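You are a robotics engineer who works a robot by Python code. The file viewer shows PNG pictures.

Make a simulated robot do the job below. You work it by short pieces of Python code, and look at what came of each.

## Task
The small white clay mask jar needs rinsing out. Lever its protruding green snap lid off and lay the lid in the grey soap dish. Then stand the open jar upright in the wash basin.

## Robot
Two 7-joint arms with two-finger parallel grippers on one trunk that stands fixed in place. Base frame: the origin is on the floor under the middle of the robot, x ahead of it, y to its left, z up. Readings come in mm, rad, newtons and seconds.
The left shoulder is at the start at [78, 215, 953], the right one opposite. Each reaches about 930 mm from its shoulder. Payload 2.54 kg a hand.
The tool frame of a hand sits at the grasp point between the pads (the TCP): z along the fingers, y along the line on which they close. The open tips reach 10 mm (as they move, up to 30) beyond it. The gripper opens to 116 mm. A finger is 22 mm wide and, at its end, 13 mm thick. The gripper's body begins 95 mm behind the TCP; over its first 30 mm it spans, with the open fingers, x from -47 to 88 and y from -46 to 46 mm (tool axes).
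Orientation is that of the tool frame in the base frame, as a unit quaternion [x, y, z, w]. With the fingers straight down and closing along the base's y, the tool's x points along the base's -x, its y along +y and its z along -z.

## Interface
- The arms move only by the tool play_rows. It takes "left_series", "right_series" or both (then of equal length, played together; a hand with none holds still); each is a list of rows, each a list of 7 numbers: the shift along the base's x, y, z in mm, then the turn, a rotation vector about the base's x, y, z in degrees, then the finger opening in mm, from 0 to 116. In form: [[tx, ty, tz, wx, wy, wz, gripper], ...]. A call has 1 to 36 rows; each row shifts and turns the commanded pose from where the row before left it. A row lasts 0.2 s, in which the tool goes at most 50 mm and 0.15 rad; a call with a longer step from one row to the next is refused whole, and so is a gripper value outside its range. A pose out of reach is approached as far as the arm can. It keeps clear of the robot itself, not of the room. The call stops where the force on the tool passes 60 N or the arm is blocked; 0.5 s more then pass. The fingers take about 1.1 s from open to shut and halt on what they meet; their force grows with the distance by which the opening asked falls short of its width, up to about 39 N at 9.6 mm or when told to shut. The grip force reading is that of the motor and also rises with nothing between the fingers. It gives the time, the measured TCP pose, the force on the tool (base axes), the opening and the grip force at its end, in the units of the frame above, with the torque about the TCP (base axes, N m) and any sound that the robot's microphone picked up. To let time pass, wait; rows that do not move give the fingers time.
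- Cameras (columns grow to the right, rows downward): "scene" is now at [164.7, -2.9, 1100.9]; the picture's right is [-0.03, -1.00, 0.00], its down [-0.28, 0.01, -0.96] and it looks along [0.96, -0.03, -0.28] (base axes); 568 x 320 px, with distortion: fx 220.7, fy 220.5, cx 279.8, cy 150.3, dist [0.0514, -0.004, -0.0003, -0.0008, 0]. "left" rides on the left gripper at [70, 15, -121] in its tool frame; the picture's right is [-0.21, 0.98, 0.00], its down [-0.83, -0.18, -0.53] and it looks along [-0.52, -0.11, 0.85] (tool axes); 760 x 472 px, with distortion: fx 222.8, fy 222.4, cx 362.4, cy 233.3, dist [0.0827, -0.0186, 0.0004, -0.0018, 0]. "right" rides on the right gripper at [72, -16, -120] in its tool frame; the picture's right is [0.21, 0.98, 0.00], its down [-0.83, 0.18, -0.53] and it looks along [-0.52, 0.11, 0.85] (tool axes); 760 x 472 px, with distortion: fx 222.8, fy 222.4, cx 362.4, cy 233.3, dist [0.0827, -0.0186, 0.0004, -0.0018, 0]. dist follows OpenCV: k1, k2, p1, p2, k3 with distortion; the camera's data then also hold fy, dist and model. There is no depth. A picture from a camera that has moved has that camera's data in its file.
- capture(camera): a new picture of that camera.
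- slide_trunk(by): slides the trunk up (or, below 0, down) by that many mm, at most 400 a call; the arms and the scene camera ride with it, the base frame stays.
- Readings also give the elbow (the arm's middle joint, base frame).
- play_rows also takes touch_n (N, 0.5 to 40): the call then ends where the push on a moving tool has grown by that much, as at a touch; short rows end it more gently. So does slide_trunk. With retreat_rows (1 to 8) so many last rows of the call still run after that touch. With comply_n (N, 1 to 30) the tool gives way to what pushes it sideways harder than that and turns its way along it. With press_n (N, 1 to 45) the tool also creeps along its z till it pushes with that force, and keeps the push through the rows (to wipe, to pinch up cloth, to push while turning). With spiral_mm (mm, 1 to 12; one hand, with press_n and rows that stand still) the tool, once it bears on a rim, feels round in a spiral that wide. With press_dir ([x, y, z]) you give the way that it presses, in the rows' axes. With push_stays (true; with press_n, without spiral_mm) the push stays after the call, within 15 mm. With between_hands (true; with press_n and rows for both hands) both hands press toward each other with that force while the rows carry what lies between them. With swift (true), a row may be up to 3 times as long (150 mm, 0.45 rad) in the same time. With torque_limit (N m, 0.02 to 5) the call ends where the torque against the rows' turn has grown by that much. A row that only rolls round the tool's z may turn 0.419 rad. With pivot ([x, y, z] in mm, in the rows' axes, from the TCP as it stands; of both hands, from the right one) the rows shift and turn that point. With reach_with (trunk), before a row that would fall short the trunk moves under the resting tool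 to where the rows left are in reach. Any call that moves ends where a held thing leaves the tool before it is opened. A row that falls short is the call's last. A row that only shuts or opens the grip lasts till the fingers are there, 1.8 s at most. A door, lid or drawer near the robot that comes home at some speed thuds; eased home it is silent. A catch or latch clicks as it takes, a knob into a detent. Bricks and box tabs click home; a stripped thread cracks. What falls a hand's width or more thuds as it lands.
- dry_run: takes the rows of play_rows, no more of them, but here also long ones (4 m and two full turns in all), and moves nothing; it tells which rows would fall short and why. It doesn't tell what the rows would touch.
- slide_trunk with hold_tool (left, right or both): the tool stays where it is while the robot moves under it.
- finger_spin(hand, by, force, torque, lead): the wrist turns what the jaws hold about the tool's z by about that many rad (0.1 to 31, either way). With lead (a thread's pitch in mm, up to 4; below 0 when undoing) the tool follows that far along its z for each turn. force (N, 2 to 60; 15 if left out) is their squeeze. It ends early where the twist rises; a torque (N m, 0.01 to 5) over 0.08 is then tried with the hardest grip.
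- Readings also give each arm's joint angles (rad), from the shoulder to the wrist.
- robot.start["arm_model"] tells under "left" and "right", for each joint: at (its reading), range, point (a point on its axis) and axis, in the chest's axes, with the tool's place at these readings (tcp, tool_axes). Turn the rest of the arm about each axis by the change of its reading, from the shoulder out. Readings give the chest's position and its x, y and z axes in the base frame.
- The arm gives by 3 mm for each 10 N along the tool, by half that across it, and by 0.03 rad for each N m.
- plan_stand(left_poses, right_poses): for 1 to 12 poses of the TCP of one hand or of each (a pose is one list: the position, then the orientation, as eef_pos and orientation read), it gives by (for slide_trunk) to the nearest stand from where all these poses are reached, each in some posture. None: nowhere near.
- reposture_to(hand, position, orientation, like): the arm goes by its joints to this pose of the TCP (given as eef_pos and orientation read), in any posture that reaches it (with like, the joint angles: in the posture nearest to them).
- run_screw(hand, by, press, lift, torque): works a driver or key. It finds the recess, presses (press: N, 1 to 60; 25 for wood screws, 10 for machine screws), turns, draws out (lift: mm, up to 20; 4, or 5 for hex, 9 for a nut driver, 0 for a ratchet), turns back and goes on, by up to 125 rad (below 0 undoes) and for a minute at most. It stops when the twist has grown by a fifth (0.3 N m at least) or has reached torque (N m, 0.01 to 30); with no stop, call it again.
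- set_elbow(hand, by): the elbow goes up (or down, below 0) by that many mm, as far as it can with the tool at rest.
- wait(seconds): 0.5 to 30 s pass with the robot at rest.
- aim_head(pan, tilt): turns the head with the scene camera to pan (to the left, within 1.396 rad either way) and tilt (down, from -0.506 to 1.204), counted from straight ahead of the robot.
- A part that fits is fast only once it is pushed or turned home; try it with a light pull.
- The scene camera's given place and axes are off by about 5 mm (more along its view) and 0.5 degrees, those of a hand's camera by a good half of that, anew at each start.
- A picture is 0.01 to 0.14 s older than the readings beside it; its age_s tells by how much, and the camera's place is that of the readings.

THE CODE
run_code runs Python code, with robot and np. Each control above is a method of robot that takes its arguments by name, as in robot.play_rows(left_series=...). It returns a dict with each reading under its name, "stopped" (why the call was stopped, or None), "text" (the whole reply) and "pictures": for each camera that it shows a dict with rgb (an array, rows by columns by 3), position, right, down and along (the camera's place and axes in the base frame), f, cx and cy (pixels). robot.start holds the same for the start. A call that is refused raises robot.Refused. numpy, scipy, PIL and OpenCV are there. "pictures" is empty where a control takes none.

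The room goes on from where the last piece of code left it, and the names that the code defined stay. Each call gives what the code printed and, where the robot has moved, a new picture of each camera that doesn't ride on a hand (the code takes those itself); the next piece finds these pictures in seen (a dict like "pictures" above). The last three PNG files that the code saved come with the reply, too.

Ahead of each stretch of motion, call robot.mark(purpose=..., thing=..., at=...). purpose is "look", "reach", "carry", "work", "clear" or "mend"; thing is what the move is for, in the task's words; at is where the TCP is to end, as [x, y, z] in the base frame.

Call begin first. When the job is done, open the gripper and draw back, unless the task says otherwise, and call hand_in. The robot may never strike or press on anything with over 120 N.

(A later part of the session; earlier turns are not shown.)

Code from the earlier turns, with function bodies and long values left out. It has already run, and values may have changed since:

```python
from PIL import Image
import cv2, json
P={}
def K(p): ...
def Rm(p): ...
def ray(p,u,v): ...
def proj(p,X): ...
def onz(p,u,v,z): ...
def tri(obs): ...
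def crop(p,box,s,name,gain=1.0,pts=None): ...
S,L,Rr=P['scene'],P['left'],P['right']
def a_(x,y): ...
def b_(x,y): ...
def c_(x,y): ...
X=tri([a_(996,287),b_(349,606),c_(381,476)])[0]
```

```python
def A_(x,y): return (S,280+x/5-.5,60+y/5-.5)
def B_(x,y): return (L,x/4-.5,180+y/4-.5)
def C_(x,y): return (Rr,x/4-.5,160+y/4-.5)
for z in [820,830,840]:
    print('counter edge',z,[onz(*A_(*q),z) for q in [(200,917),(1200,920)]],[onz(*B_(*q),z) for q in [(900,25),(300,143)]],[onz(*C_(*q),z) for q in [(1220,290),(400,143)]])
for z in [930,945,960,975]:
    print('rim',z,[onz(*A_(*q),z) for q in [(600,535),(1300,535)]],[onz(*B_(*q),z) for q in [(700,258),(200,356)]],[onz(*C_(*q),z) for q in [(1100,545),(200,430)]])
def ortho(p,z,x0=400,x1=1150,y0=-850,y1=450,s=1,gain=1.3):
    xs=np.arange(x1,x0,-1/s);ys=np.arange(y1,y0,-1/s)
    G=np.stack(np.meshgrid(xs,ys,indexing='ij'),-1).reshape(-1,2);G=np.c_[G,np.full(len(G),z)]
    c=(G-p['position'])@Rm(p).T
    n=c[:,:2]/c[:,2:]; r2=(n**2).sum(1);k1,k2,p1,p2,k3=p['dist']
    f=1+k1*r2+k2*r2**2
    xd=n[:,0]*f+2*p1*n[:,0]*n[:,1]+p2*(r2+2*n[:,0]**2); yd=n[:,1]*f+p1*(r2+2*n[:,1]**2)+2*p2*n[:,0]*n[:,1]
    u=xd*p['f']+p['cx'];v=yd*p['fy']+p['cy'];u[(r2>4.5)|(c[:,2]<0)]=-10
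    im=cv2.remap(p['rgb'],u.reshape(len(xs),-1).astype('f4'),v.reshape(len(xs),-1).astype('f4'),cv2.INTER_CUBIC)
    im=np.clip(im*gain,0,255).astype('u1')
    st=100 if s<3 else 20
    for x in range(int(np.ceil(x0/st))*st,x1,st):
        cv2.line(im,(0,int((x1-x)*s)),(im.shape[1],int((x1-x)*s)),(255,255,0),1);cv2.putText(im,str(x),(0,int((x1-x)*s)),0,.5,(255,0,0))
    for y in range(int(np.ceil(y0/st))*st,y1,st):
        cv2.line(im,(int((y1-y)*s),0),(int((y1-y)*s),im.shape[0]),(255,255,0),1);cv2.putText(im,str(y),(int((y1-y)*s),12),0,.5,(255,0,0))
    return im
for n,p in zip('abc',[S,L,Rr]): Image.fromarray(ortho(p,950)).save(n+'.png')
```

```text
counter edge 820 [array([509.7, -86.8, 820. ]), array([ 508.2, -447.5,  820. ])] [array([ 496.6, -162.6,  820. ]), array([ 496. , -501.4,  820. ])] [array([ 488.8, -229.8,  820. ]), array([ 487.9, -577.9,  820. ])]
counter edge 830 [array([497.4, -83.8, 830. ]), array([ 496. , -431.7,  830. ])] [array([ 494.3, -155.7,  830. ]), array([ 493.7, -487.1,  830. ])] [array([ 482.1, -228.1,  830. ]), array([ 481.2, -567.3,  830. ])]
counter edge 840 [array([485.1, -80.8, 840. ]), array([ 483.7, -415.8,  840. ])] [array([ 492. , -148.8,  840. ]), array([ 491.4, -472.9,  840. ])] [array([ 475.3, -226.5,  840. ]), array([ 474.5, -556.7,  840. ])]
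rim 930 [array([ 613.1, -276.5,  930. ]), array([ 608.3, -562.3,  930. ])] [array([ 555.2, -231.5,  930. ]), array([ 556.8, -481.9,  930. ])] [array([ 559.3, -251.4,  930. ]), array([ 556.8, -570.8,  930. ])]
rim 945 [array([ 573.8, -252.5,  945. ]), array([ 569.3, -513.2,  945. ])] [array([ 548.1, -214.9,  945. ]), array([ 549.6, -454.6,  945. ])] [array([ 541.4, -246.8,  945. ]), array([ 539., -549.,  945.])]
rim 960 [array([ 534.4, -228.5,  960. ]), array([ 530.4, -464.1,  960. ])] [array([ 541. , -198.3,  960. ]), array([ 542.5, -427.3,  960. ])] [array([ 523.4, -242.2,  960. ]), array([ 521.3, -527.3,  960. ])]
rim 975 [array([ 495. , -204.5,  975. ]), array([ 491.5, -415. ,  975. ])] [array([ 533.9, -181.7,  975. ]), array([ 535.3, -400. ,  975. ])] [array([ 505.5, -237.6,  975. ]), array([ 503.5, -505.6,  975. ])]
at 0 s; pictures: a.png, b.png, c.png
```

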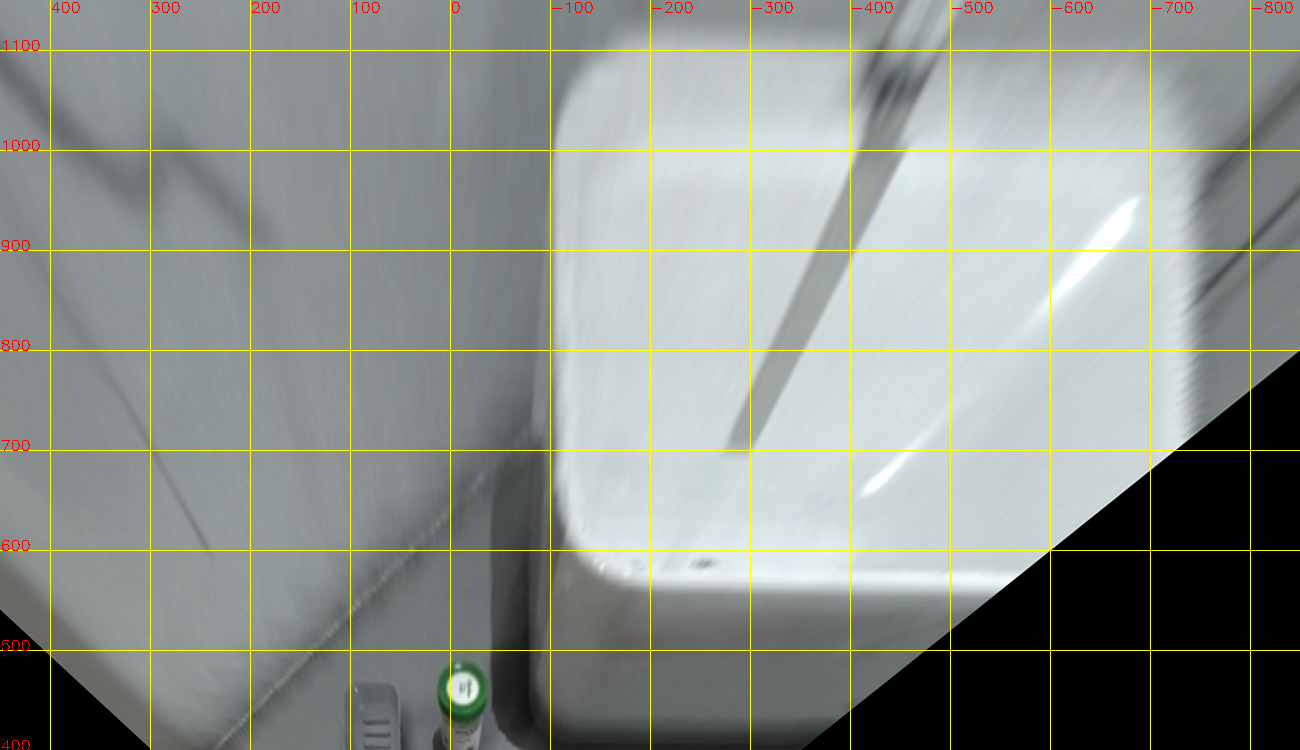

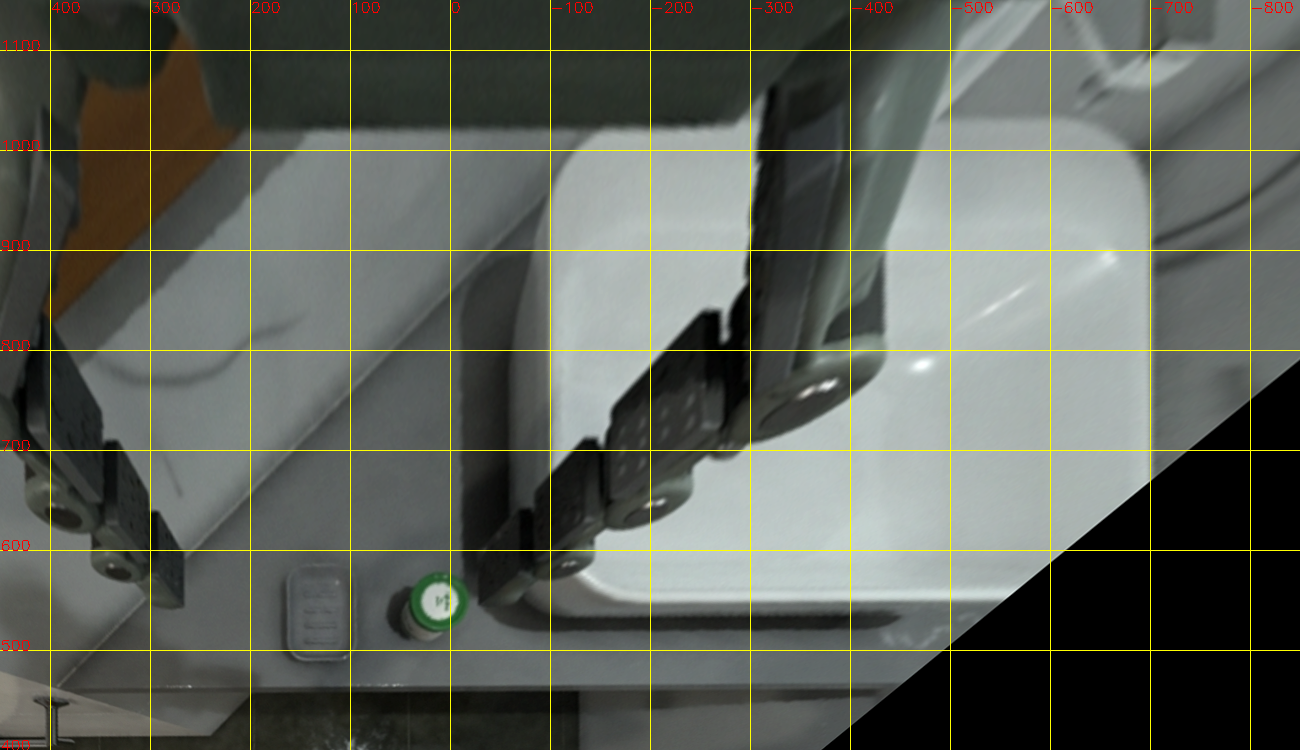

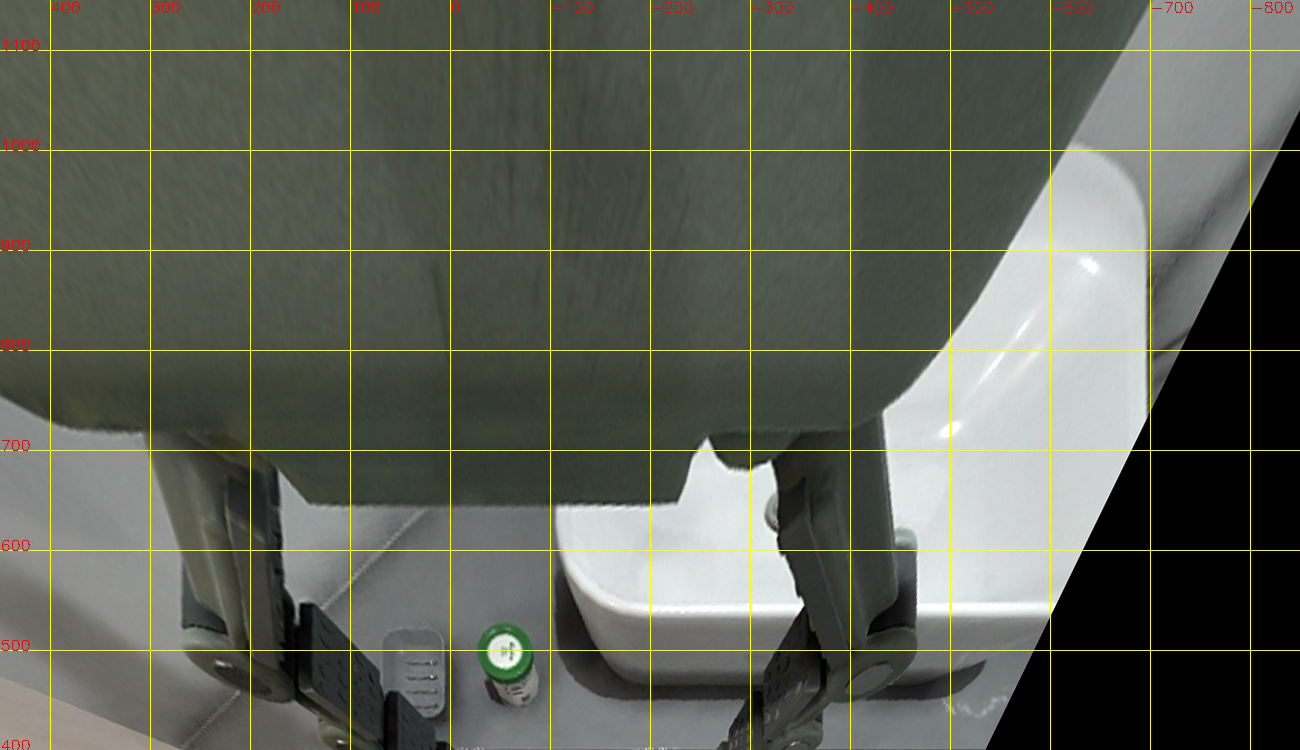

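```python
from scipy.spatial.transform import Rotation as Ro, Slerp
from scipy.interpolate import CubicSpline, PchipInterpolator
Rd=Ro.from_quat([0,1,0,0])
def ori(p,yaw): return Ro.from_euler('z',yaw,degrees=True)*Ro.from_euler('y',-(90-p),degrees=True)*Rd
cmd={h:[np.array(robot.start[h+'_eef_pos'],float),Rd,116.] for h in ['left','right']}
def path(h,pts,R1,g1,n,rot=(0,1),grip=(0,1),ease=True,start=None):
    p0,R0,g0=start or cmd[h]
    W=np.array([p0]+[np.array(q,float) for q in pts]); d=np.r_[0,np.cumsum(np.linalg.norm(np.diff(W,axis=0),axis=1)+1e-6)]
    f=PchipInterpolator(d/d[-1],W)
    t=np.linspace(0,1,n+1); s=(0.35*t+0.65*(3*t*t-2*t**3)) if ease else t
    X=f(s); rv=(R1*R0.inv()).as_rotvec(degrees=True)
    a=np.clip((s-rot[0])/(rot[1]-rot[0]),0,1); b=np.clip((s-grip[0])/(grip[1]-grip[0]),0,1)
    rows=[[*map(float,X[i+1]-X[i]),*map(float,rv*(a[i+1]-a[i])),float(g0+(g1-g0)*b[i+1])] for i in range(n)]
    return rows,[W[-1],R1,g1]
def fk(h,q,chest=None):
    m=robot.start['arm_model'][h]; pts=np.array(m['point']+[m['tcp']]);ax=np.array(m['axis']);T=np.array(m['tool_axes'])
    for i in range(7):
        r=Ro.from_rotvec(ax[i]*(q[i]-m['at'][i])); pts[i+1:]=r.apply(pts[i+1:]-pts[i])+pts[i]
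        if i<6: ax[i+1:]=r.apply(ax[i+1:])
        T=r.apply(T)
    return pts+np.array(chest if chest is not None else robot.start['chest position']),T
from scipy.optimize import least_squares
def ik(h,p,R,q0):
    m=robot.start['arm_model'][h];lo,hi=np.array(m['range']).T;q0=np.clip(q0,lo+1e-3,hi-1e-3)
    def f(q):
        X,T=fk(h,q); return np.r_[X[-1]-p,200*(T-R.as_matrix().T).ravel(),2*(q-q0)]
    s=least_squares(f,q0,bounds=(lo,hi)); return s.x,np.linalg.norm(s.fun[:12])
def follow(h,rows,q,start=None):
    p,R,_=start or cmd[h]
    for r in rows:
        p=p+r[:3];R=Ro.from_rotvec(r[3:6],degrees=True)*R;q,e=ik(h,p,R,q)
    return q,e,fk(h,q)[0][[3,5]]
RL=ori(25,-12); RRt=ori(90,90)
lr,le=path('left',[[505,50,1010],[522,-7,900]],RL,100,18)
rr,re=path('right',[[480,-90,1060],[579,-22,985]],RRt,96,18)
np.set_printoptions(precision=2,suppress=True)
print(follow('left',lr,robot.start['left_joint angles']));print(follow('right',rr,robot.start['right_joint angles']))
print(robot.dry_run(left_series=lr,right_series=rr)['text'])
def pose(p,R): return [*map(float,p),*map(float,R.as_quat())]
print(robot.plan_stand(left_poses=[pose([570,-17,853],RL),pose([500,0,890],RL)],right_poses=[pose([579,-19,890],RRt),pose([580,121,855],RRt),pose([579,-19,870],ori(80,45)),pose([720,-280,890],ori(80,0)),pose([600,-19,905],Ro.from_euler('y',20,degrees=True)*RRt)])['text'])
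```

```text
(array([ 2.44,  0.32, -2.16,  2.36, -2.36,  1.17, -0.99]), np.float64(0.003543581323596961), array([[ 303.52,  309.47, 1203.62],
       [ 313.63,   37.26,  999.24]]))
(array([ 1.78,  0.3 , -1.12,  1.6 , -1.43,  2.01, -3.  ]), np.float64(133.73110734444458), array([[ 407.32, -300.48, 1032.96],
       [ 472.28,  -10.06, 1198.67]]))
right hand would fall short: row 11, 12, 13, 14, 15, 16, 17, 18 (row 11: joint 6, 7 at its end (1 is at the shoulder); short by 5.0 mm and 0.017 rad; another posture of the arm reaches the last pose; with reach_with the robot looks for a place from which the rows are in reach)
by: 0.0
at 0 s; pictures: scene
```

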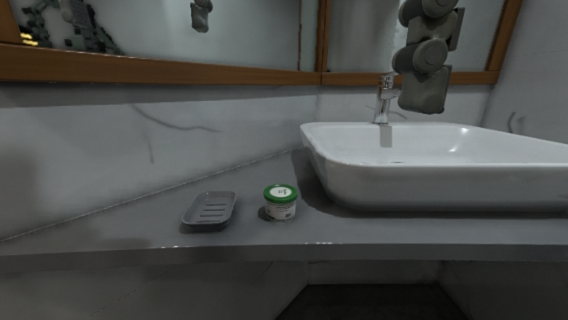

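```python
RRt=ori(90,-90)
rr,re=path('right',[[480,-90,1060],[579,-22,975]],RRt,96,18)
q,e,X=follow('right',rr,robot.start['right_joint angles']);print(q,e,X)
print(robot.dry_run(left_series=lr,right_series=rr)['text'])
st=re;allr=[[*map(float,re[0]-cmd['right'][0]),0,0,-90,96]]
for p,R in [([579,-19,890],RRt),([590,-19,905],Ro.from_euler('y',20,degrees=True)*RRt),([580,50,930],RRt),([580,121,855],RRt),([580,121,930],RRt),([579,-19,930],ori(90,-45)),([579,-19,875],ori(90,-45)),([590,-40,1030],ori(90,-45)),([700,-280,1030],ori(90,-45)),([700,-280,890],ori(90,-45))]:
    r,st2=path('right',[p],R,96,5,start=st);q,e,X=follow('right',r,q,start=st);st=st2;print(p,q,round(e,1),X.ravel())
    allr.append([*map(float,np.sum(r,0)[:6]),96])
print(robot.dry_run(right_series=allr)['text'])
```

```text
[ 2.25  0.21 -1.93  1.18 -0.9   1.67 -0.69] 0.0006300125846157644 [[ 351.29 -271.11 1164.12]
 [ 579.02  -22.   1210.  ]]
every row is in reach
[579, -19, 890] [ 2.16  0.25 -1.98  1.34 -0.96  1.5  -0.63] 0.0 [ 366.52 -284.89 1137.97  579.02  -18.99 1125.  ]
[590, -19, 905] [ 2.01  0.07 -1.95  0.82 -0.79  1.9  -0.84] 0.0 [ 397.47 -220.47 1095.03  670.39  -19.   1125.82]
[580, 50, 930] [ 2.17  0.06 -1.93  1.11 -0.9   1.59 -0.62] 0.0 [ 369.83 -217.35 1145.87  580.02   50.01 1165.  ]
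[580, 121, 855] [ 2.06 -0.11 -1.96  1.03 -0.93  1.48 -0.56] 0.0 [ 386.52 -158.75 1107.83  580.02  121.   1090.  ]
[580, 121, 930] [ 2.13 -0.14 -1.91  0.88 -0.89  1.63 -0.62] 0.0 [ 371.2  -145.93 1130.89  580.02  121.   1165.  ]
[579, -19, 930] [ 2.13  0.26 -1.84  1.27 -1.02  1.64 -1.4 ] 0.0 [ 370.02 -285.91 1131.96  579.01  -18.98 1165.  ]
[579, -19, 875] [ 2.07  0.28 -1.87  1.36 -1.07  1.54 -1.36] 0.0 [ 379.07 -294.74 1112.03  579.02  -18.98 1110.  ]
[590, -40, 1030] [ 2.23  0.2  -1.8   1.   -0.98  1.85 -1.55] 0.0 [ 354.81 -263.52 1161.38  590.01  -39.98 1265.  ]
[700, -280, 1030] [ 2.06  0.15 -1.96  0.12 -1.2   2.   -2.4 ] 6.9 [ 388.62 -247.74 1110.25  691.7  -279.12 1262.51]
[700, -280, 890] [ 1.99  0.48 -1.95  0.81 -1.18  1.7  -2.07] 0.0 [ 372.37 -358.69 1075.27  700.02 -279.99 1125.  ]
right hand would fall short: row 10 (row 10: joint 6 at its end (1 is at the shoulder); short by 18.0 mm and 0.0 rad; another posture of the arm reaches the last pose; with reach_with the robot looks for a place from which the rows are in reach)
at 0 s; pictures: scene
```

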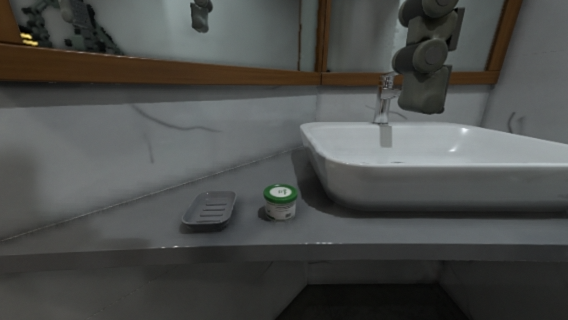

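```python
def spheres(p,R,g,h):
    s=[((0,k*(g/2+12),z),14) for k in(-1,1) for z in(10,-10,-30,-50,-70)]+[((0,0,z),52) for z in(-125,-170,-235)]+[((72,15 if h=='left' else -16,-125),30)]
    return np.array([p+R.apply(a) for a,_ in s]),np.array([b for _,b in s])
def gap(lr,rr):
    st={h:list(cmd[h]) for h in cmd};out=[]
    for a,b in zip(lr,rr):
        for h,r in(('left',a),('right',b)): st[h]=[st[h][0]+r[:3],Ro.from_rotvec(r[3:6],degrees=True)*st[h][1],r[6]]
        A,ra=spheres(*st['left'],'left');B,rb=spheres(*st['right'],'right')
        out.append((np.linalg.norm(A[:,None]-B,axis=2)-ra[:,None]-rb).min())
    return np.array(out)
rr,re=path('right',[[505,-125,1060],[579,-22,975]],RRt,96,18)
g=gap(lr,rr);print(g)
d=robot.dry_run(left_series=lr,right_series=rr)['text'];print(d)
def snap(cams=('left','right'),gain=1.4):
    o={}
    for c in cams:
        p=robot.capture(camera=c)['pictures'][c];o[c]=p
        crop(p,(0,0,p['rgb'].shape[1],p['rgb'].shape[0]),2,c+'.png',gain)
    return o
if g.min()>15 and 'every row' in d:
    robot.mark(purpose='reach',thing='clay mask jar and its green snap lid',at=[579,-22,975])
    r=robot.play_rows(left_series=lr,right_series=rr);cmd['left']=le;cmd['right']=re;print(r['text']);r1=r
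    P1=snap()
```

```text
[183.31 167.07 146.9  124.79 103.75  87.05  74.29  65.62  64.79  70.23
  73.9   73.84  57.11  37.1   27.46  29.9   38.63  47.29]
every row is in reach
time: 4.1
left_eef_pos: [521.3, -7.3, 901.1]
left_orientation: [0.086, 0.839, -0.056, 0.535]
left_force: [-0.5, 0.4, 0.8]
left_ft_torque: [-0.01, 0.03, 0.0]
left_opening: 101.7
left_gripper_force: 0.1
left_joint angles: [2.445, 0.318, -2.161, 2.363, -2.36, 1.164, -0.977]
left_elbow: [302.2, 311.8, 1206.7]
right_eef_pos: [582.6, -21.8, 973.3]
right_orientation: [0.706, 0.708, -0.002, 0.0]
right_force: [0.0, 1.0, -0.5]
right_ft_torque: [0.05, 0.01, 0.01]
right_opening: 96.8
right_gripper_force: 0.1
right_joint angles: [2.29, 0.194, -2.019, 1.175, -0.824, 1.628, -0.737]
right_elbow: [343.3, -265.9, 1174.1]
left joints allow a turn about the tool's z of: [1.745, -5.061]
right joints allow a turn about the tool's z of: [4.014, -2.443]
trunk travel left (down, up): [-190.0, 99.0]
chest position: [46.8, -0.0, 953.9]
chest axes: [[1.0, 0.0, 0.0], [0.0, 1.0, 0.0003], [0.0, -0.0003, 1.0]]
head pan, tilt: [-0.03, 0.286]
at 4 s; pictures: scene, left.png, right.png
```

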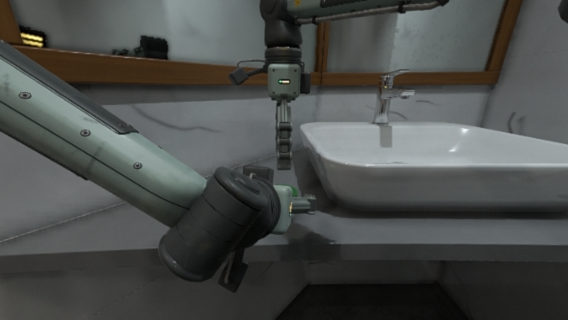

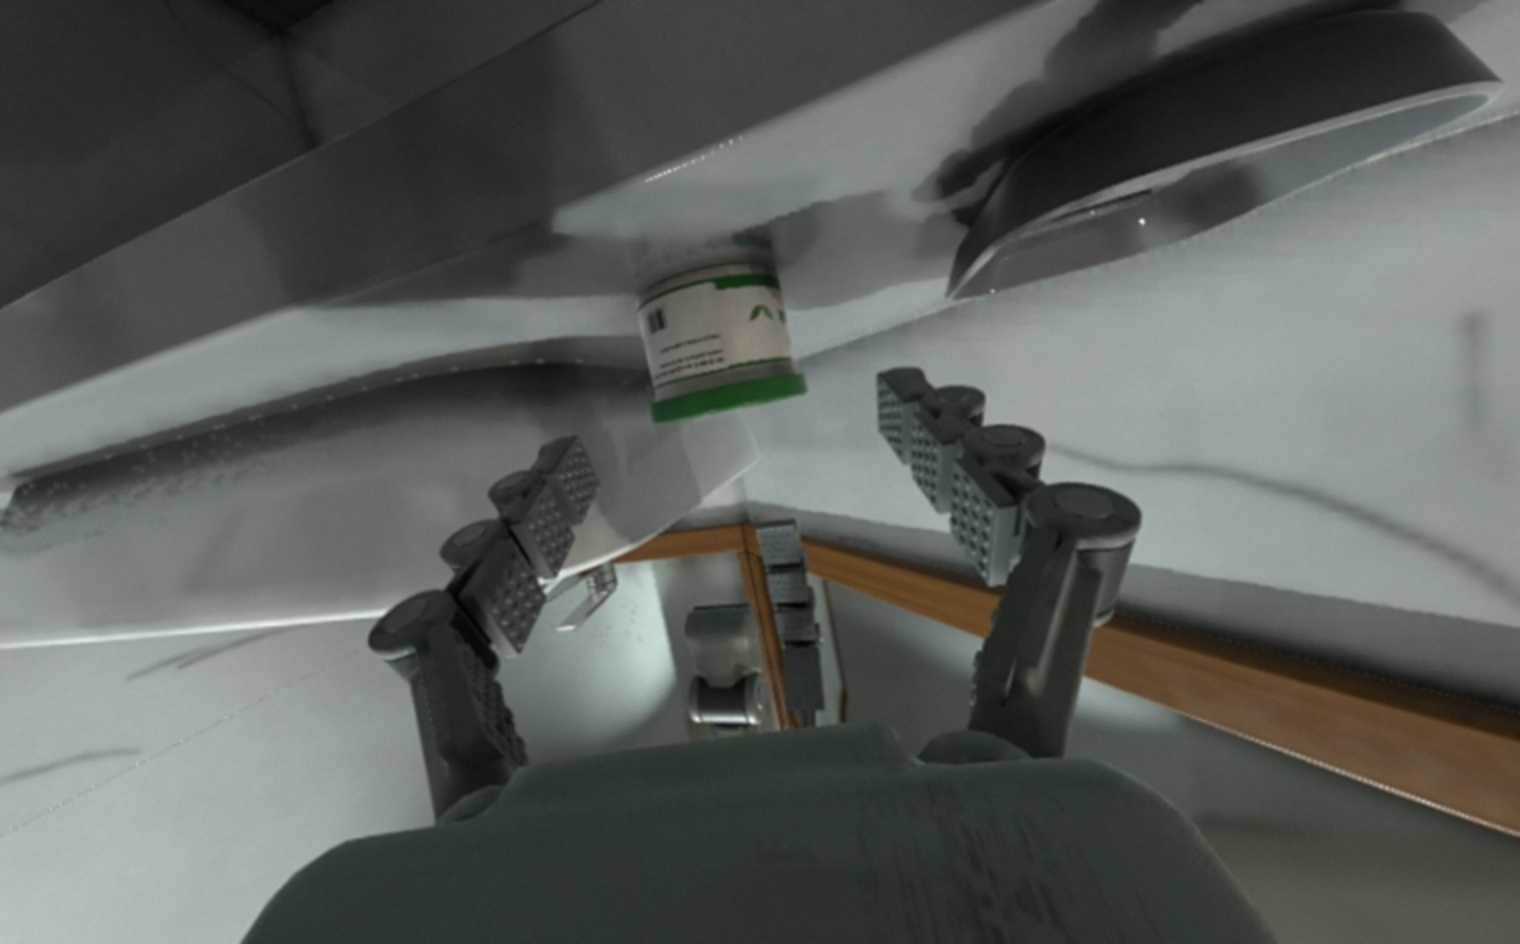

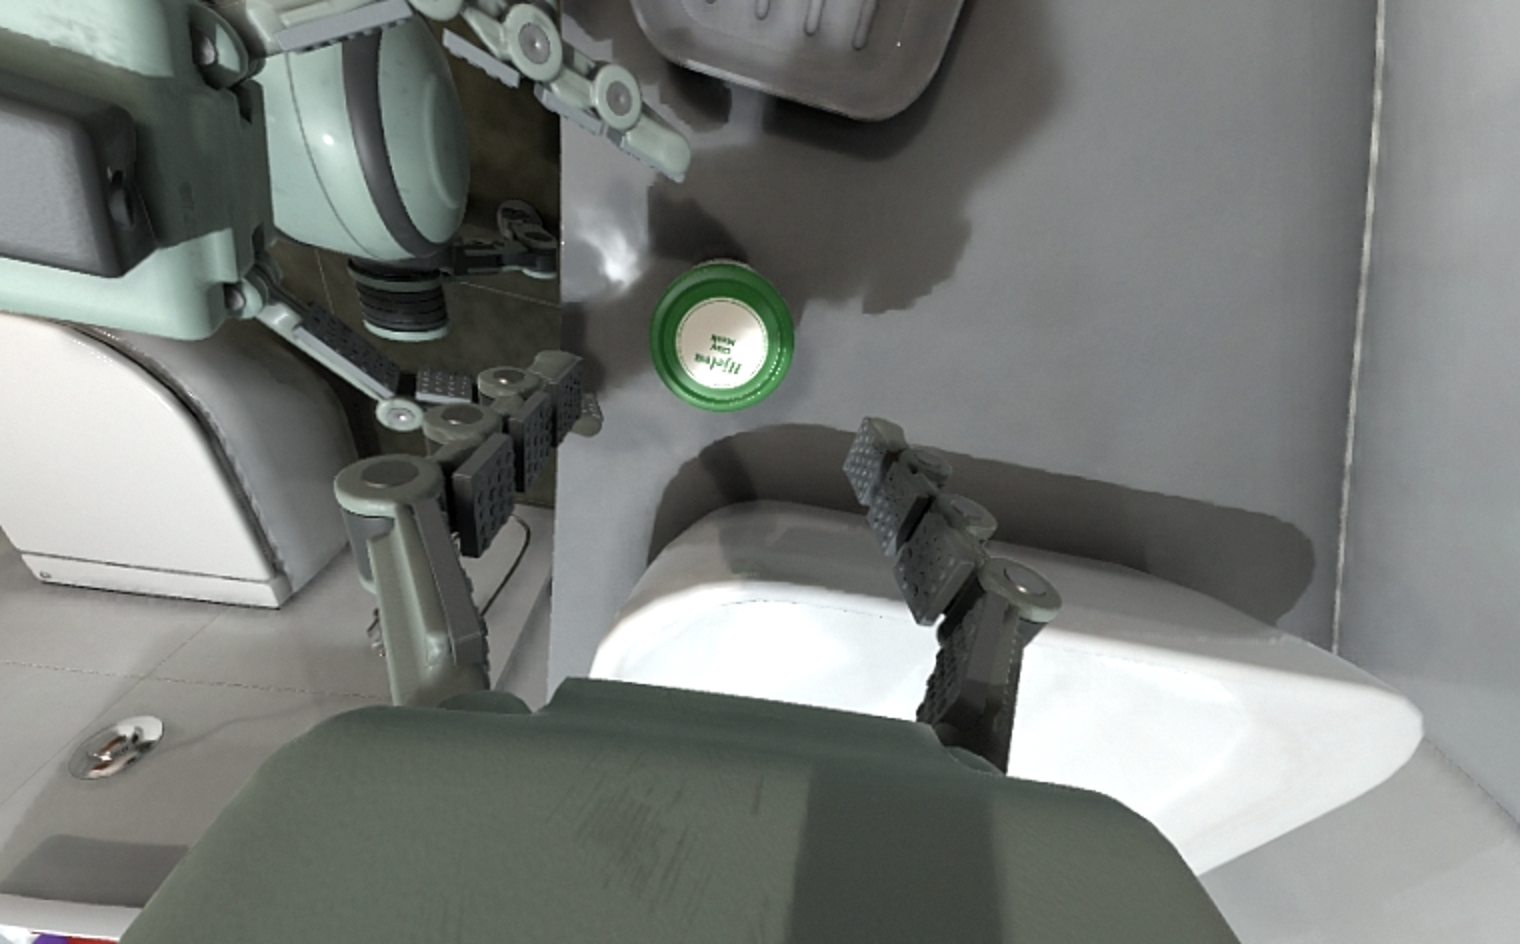

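```python
L1,R1=P1['left'],P1['right'];S1=seen['scene']
for p in (L1,R1): print({k:v for k,v in p.items() if k in('position','right','down','along')})
crop(L1,(300,115,420,225),10,'a.png',2.5)
crop(R1,(310,115,410,215),10,'b.png',1.6)
crop(S1,(200,0,360,300),4,'c.png',2)
```

```text
{'position': array([388.7,  36.7, 888.3]), 'right': array([0.29, 0.94, 0.19]), 'down': array([-0.17, -0.15,  0.97]), 'along': array([ 0.94, -0.31,  0.12])}
{'position': array([ 565.6,   47.8, 1093.4]), 'right': array([ 0.98,  0.22, -0.  ]), 'down': array([ 0.19, -0.82,  0.53]), 'along': array([ 0.12, -0.52, -0.85])}
at 4 s; pictures: a.png, b.png, c.png
```

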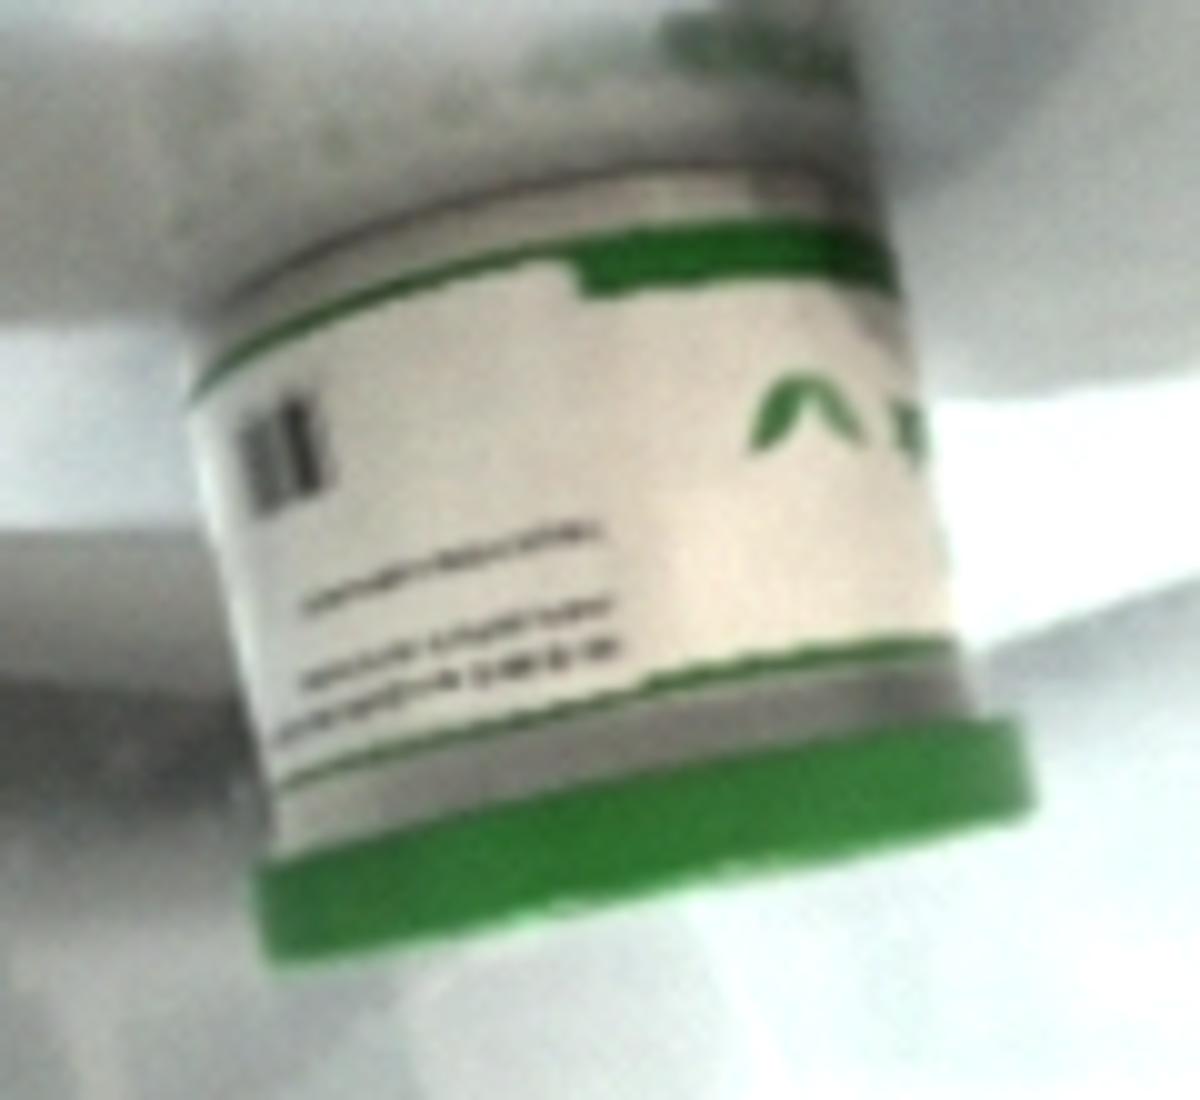

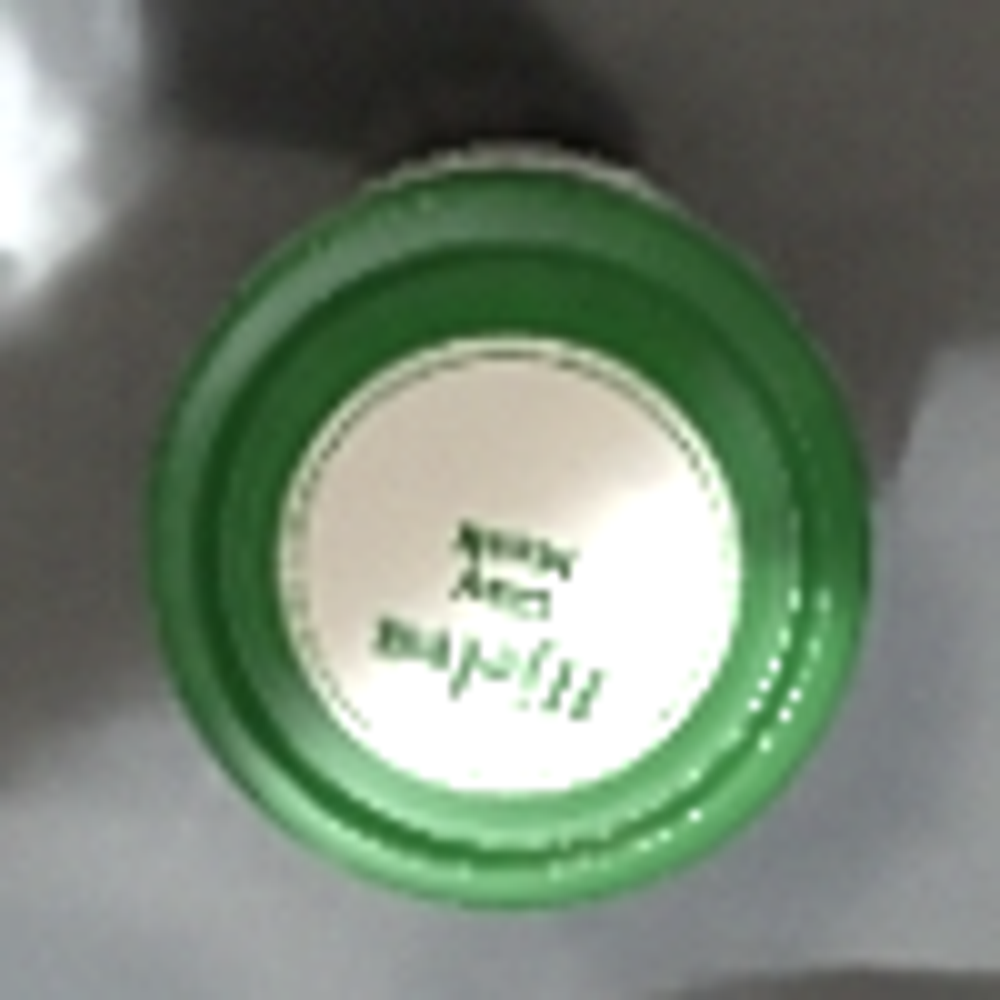

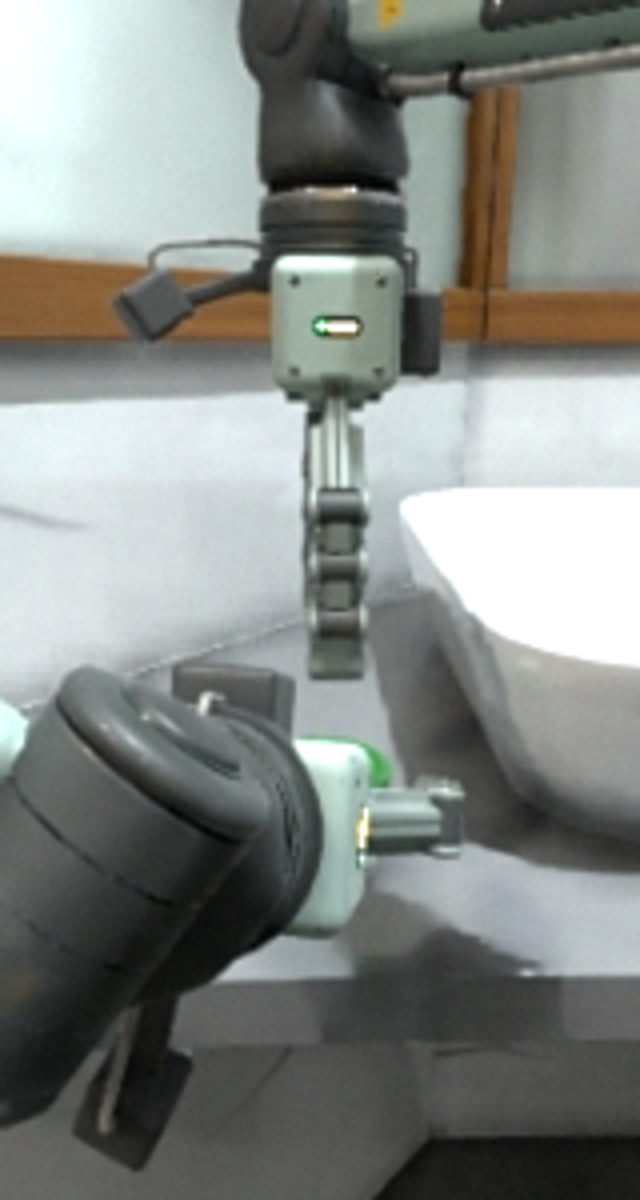

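```python
crop(L1,(230,170,510,340),5,'a.png',2.2)
crop(R1,(200,50,500,290),5,'b.png',1.6)
i1=np.array(Image.fromarray(np.clip(L['rgb']*2.2,0,255).astype('u1')).crop((220,165,520,290)).resize((1500,625),Image.BICUBIC))
i2=np.array(Image.fromarray(np.clip(Rr['rgb']*2.2,0,255).astype('u1')).crop((200,160,500,285)).resize((1500,625),Image.BICUBIC))
Image.fromarray(np.r_[i1,i2]).save('c.png')
```

```text
at 4 s; pictures: a.png, b.png, c.png
```

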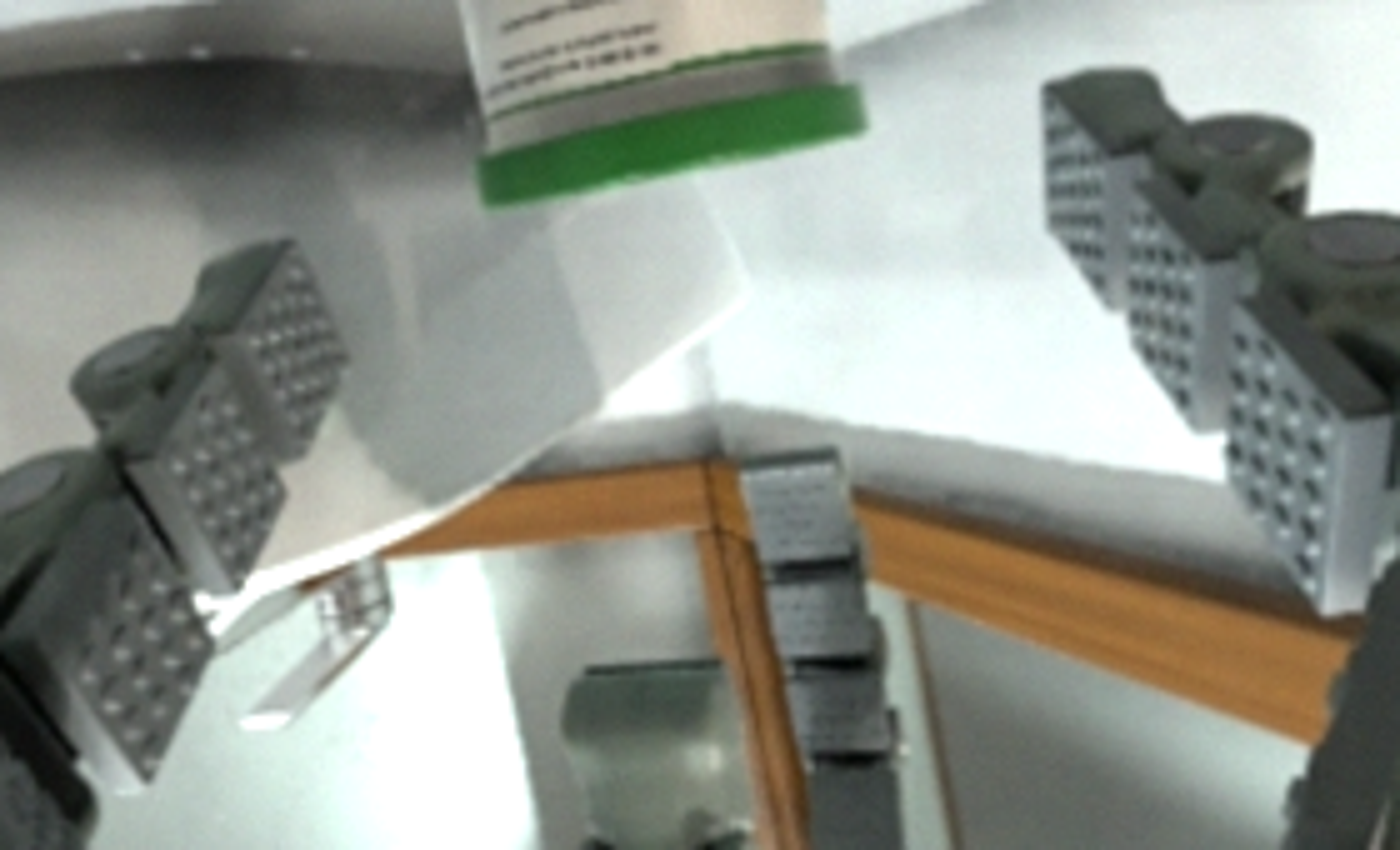

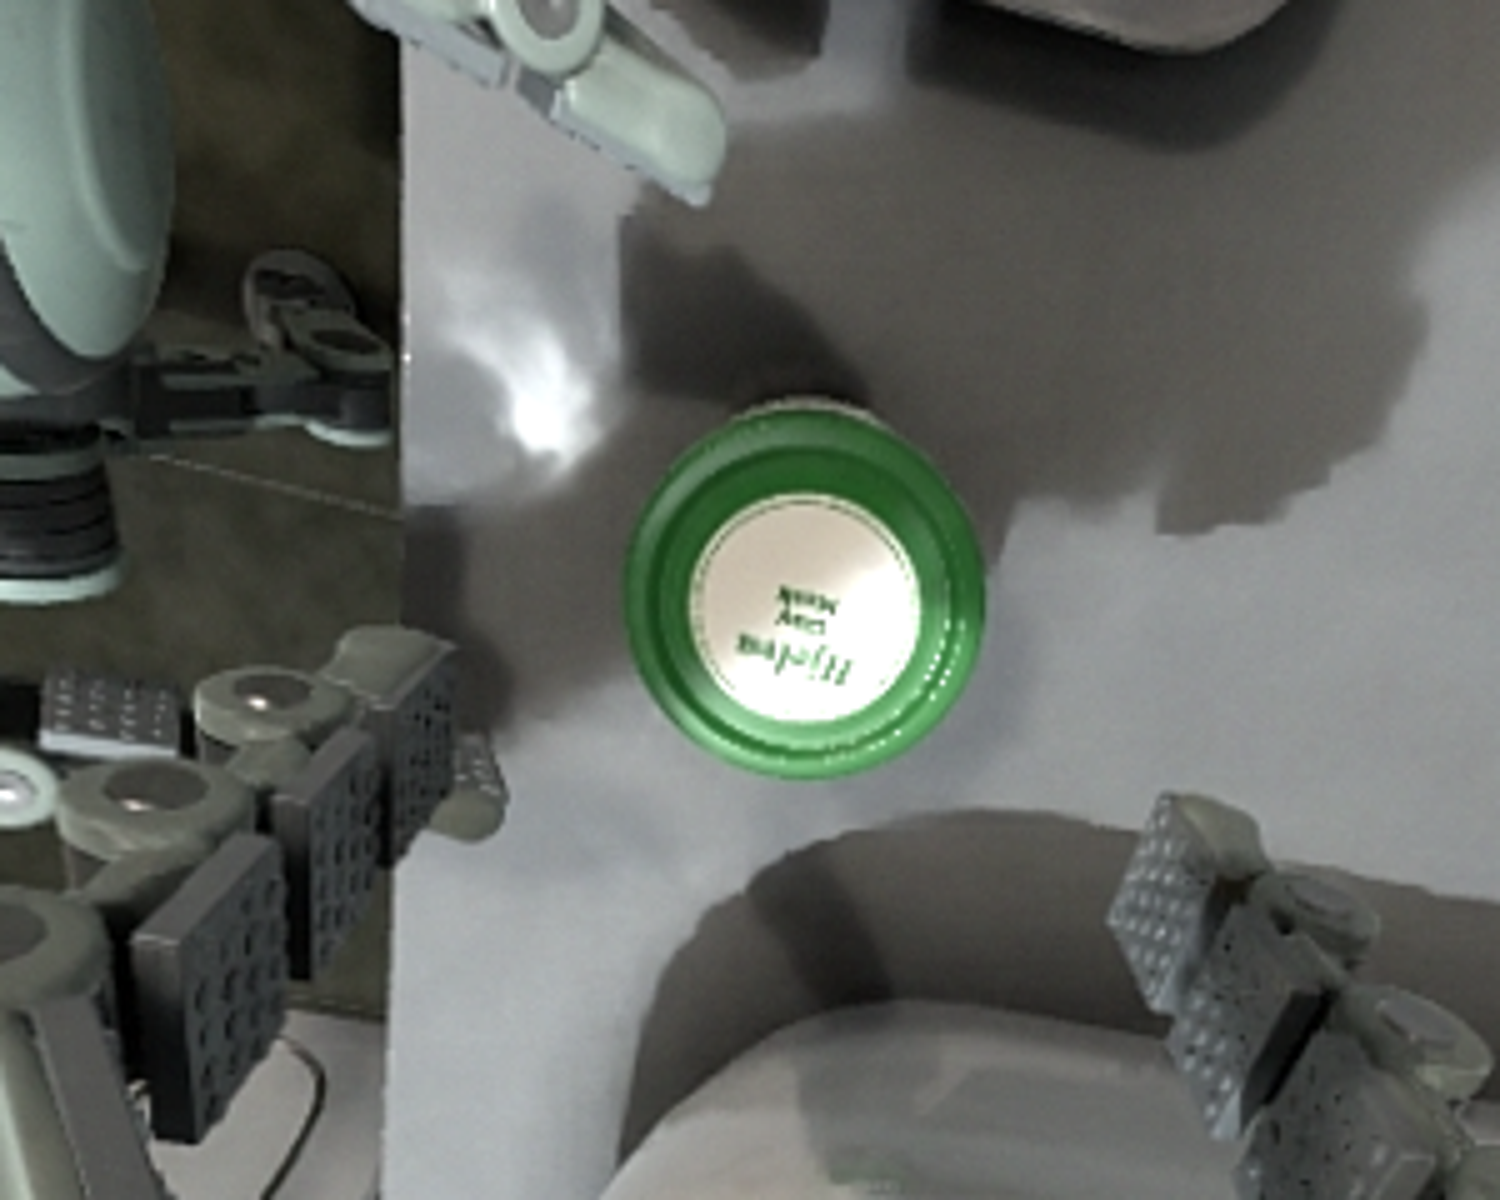

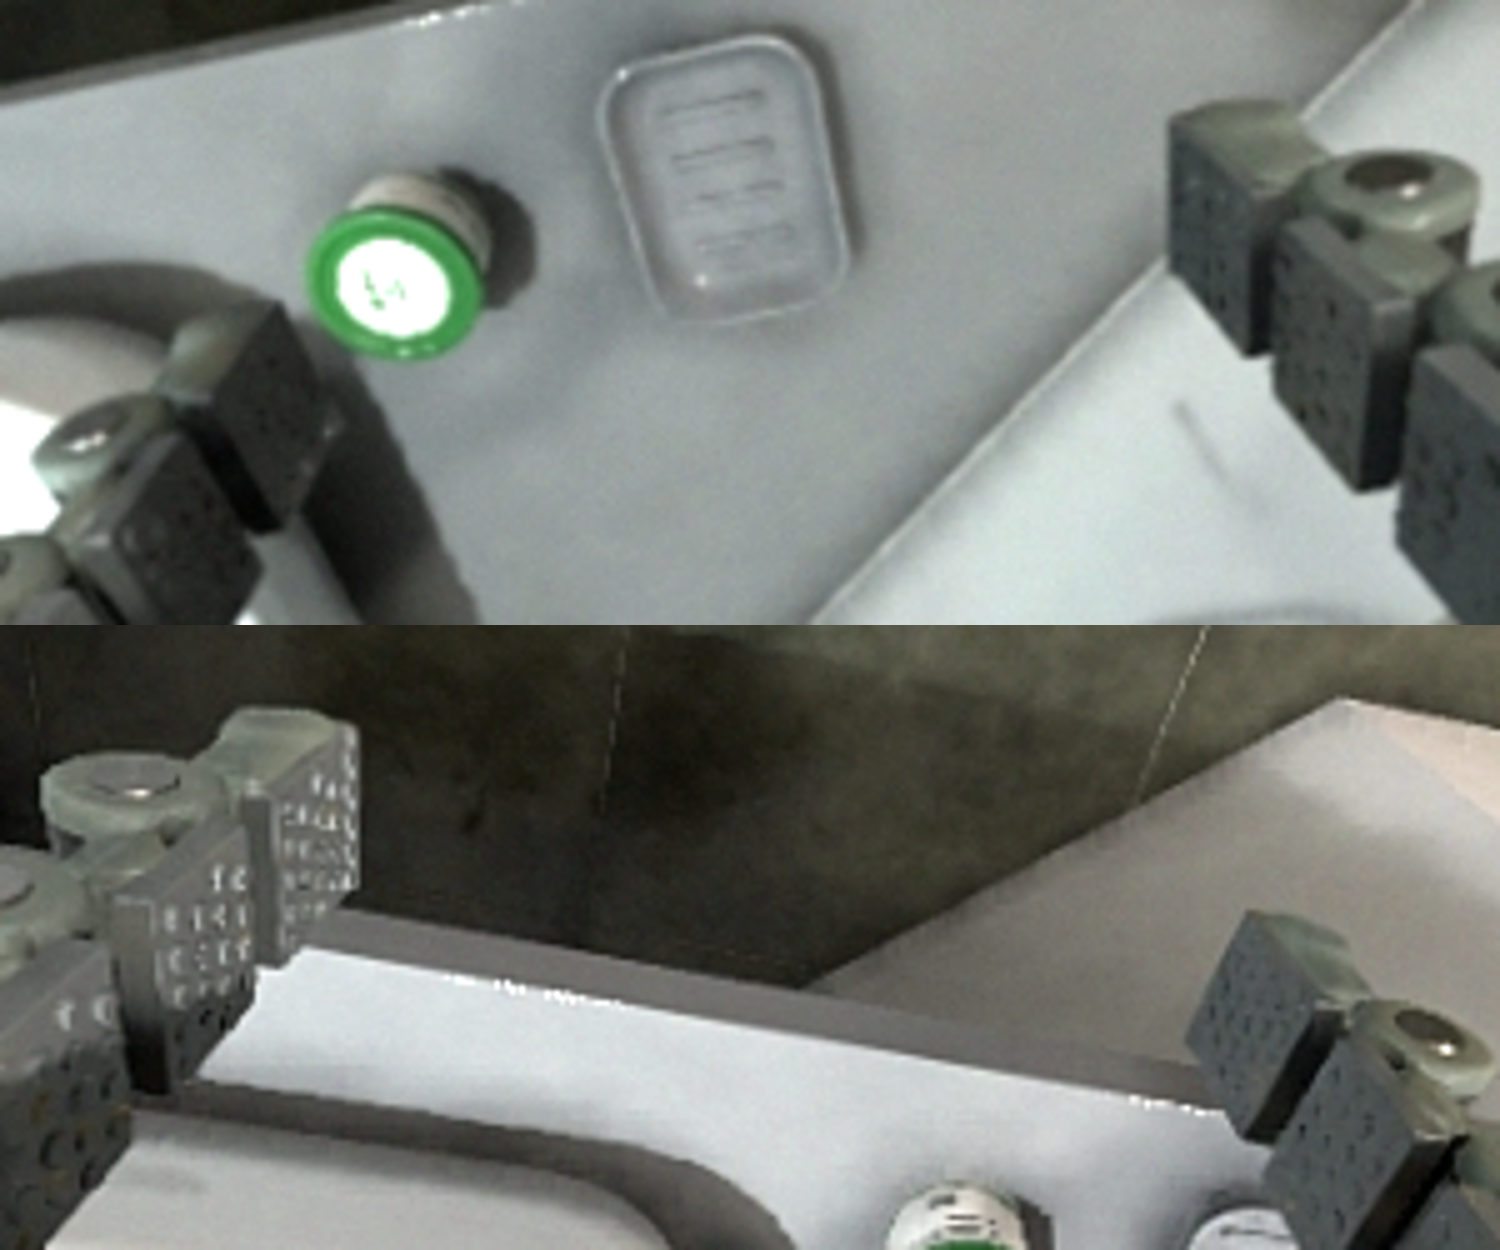

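```python
def px(box,s,x,y): return np.array([box[0]+x/s-.5,box[1]+y/s-.5])
def tp(r,h): return np.array(r[h+'_eef_pos'],float),Ro.from_quat(r[h+'_orientation'])
r1c=robot.capture(camera='scene');print({k:v for k,v in r1c.items() if k not in('pictures',)})
for p,r,h in[(L,robot.start,'left'),(L1,r1,'left'),(Rr,robot.start,'right'),(R1,r1,'right')]:
    t,R=tp(r,h);print(h,R.inv().apply(p['position']-t),1000*R.inv().apply(p['along']),1000*R.inv().apply(p['right']))
```

```text
{'stopped': None, 'text': 'taken', 'taken': ''}
left [  70.63   15.02 -121.03] [-522.33 -112.47  845.33] [-212.35  977.23   -1.25]
left [  70.1    16.04 -120.46] [-522.84 -116.19  844.51] [-214.59  976.65    1.6 ]
right [  70.16  -16.4  -119.64] [-520.81  113.9   846.04] [214.7  976.7    0.67]
right [  69.31  -17.14 -120.25] [-519.43  116.42  846.54] [216.74 976.22  -1.28]
at 4 s; pictures: none, as the robot has not moved
```

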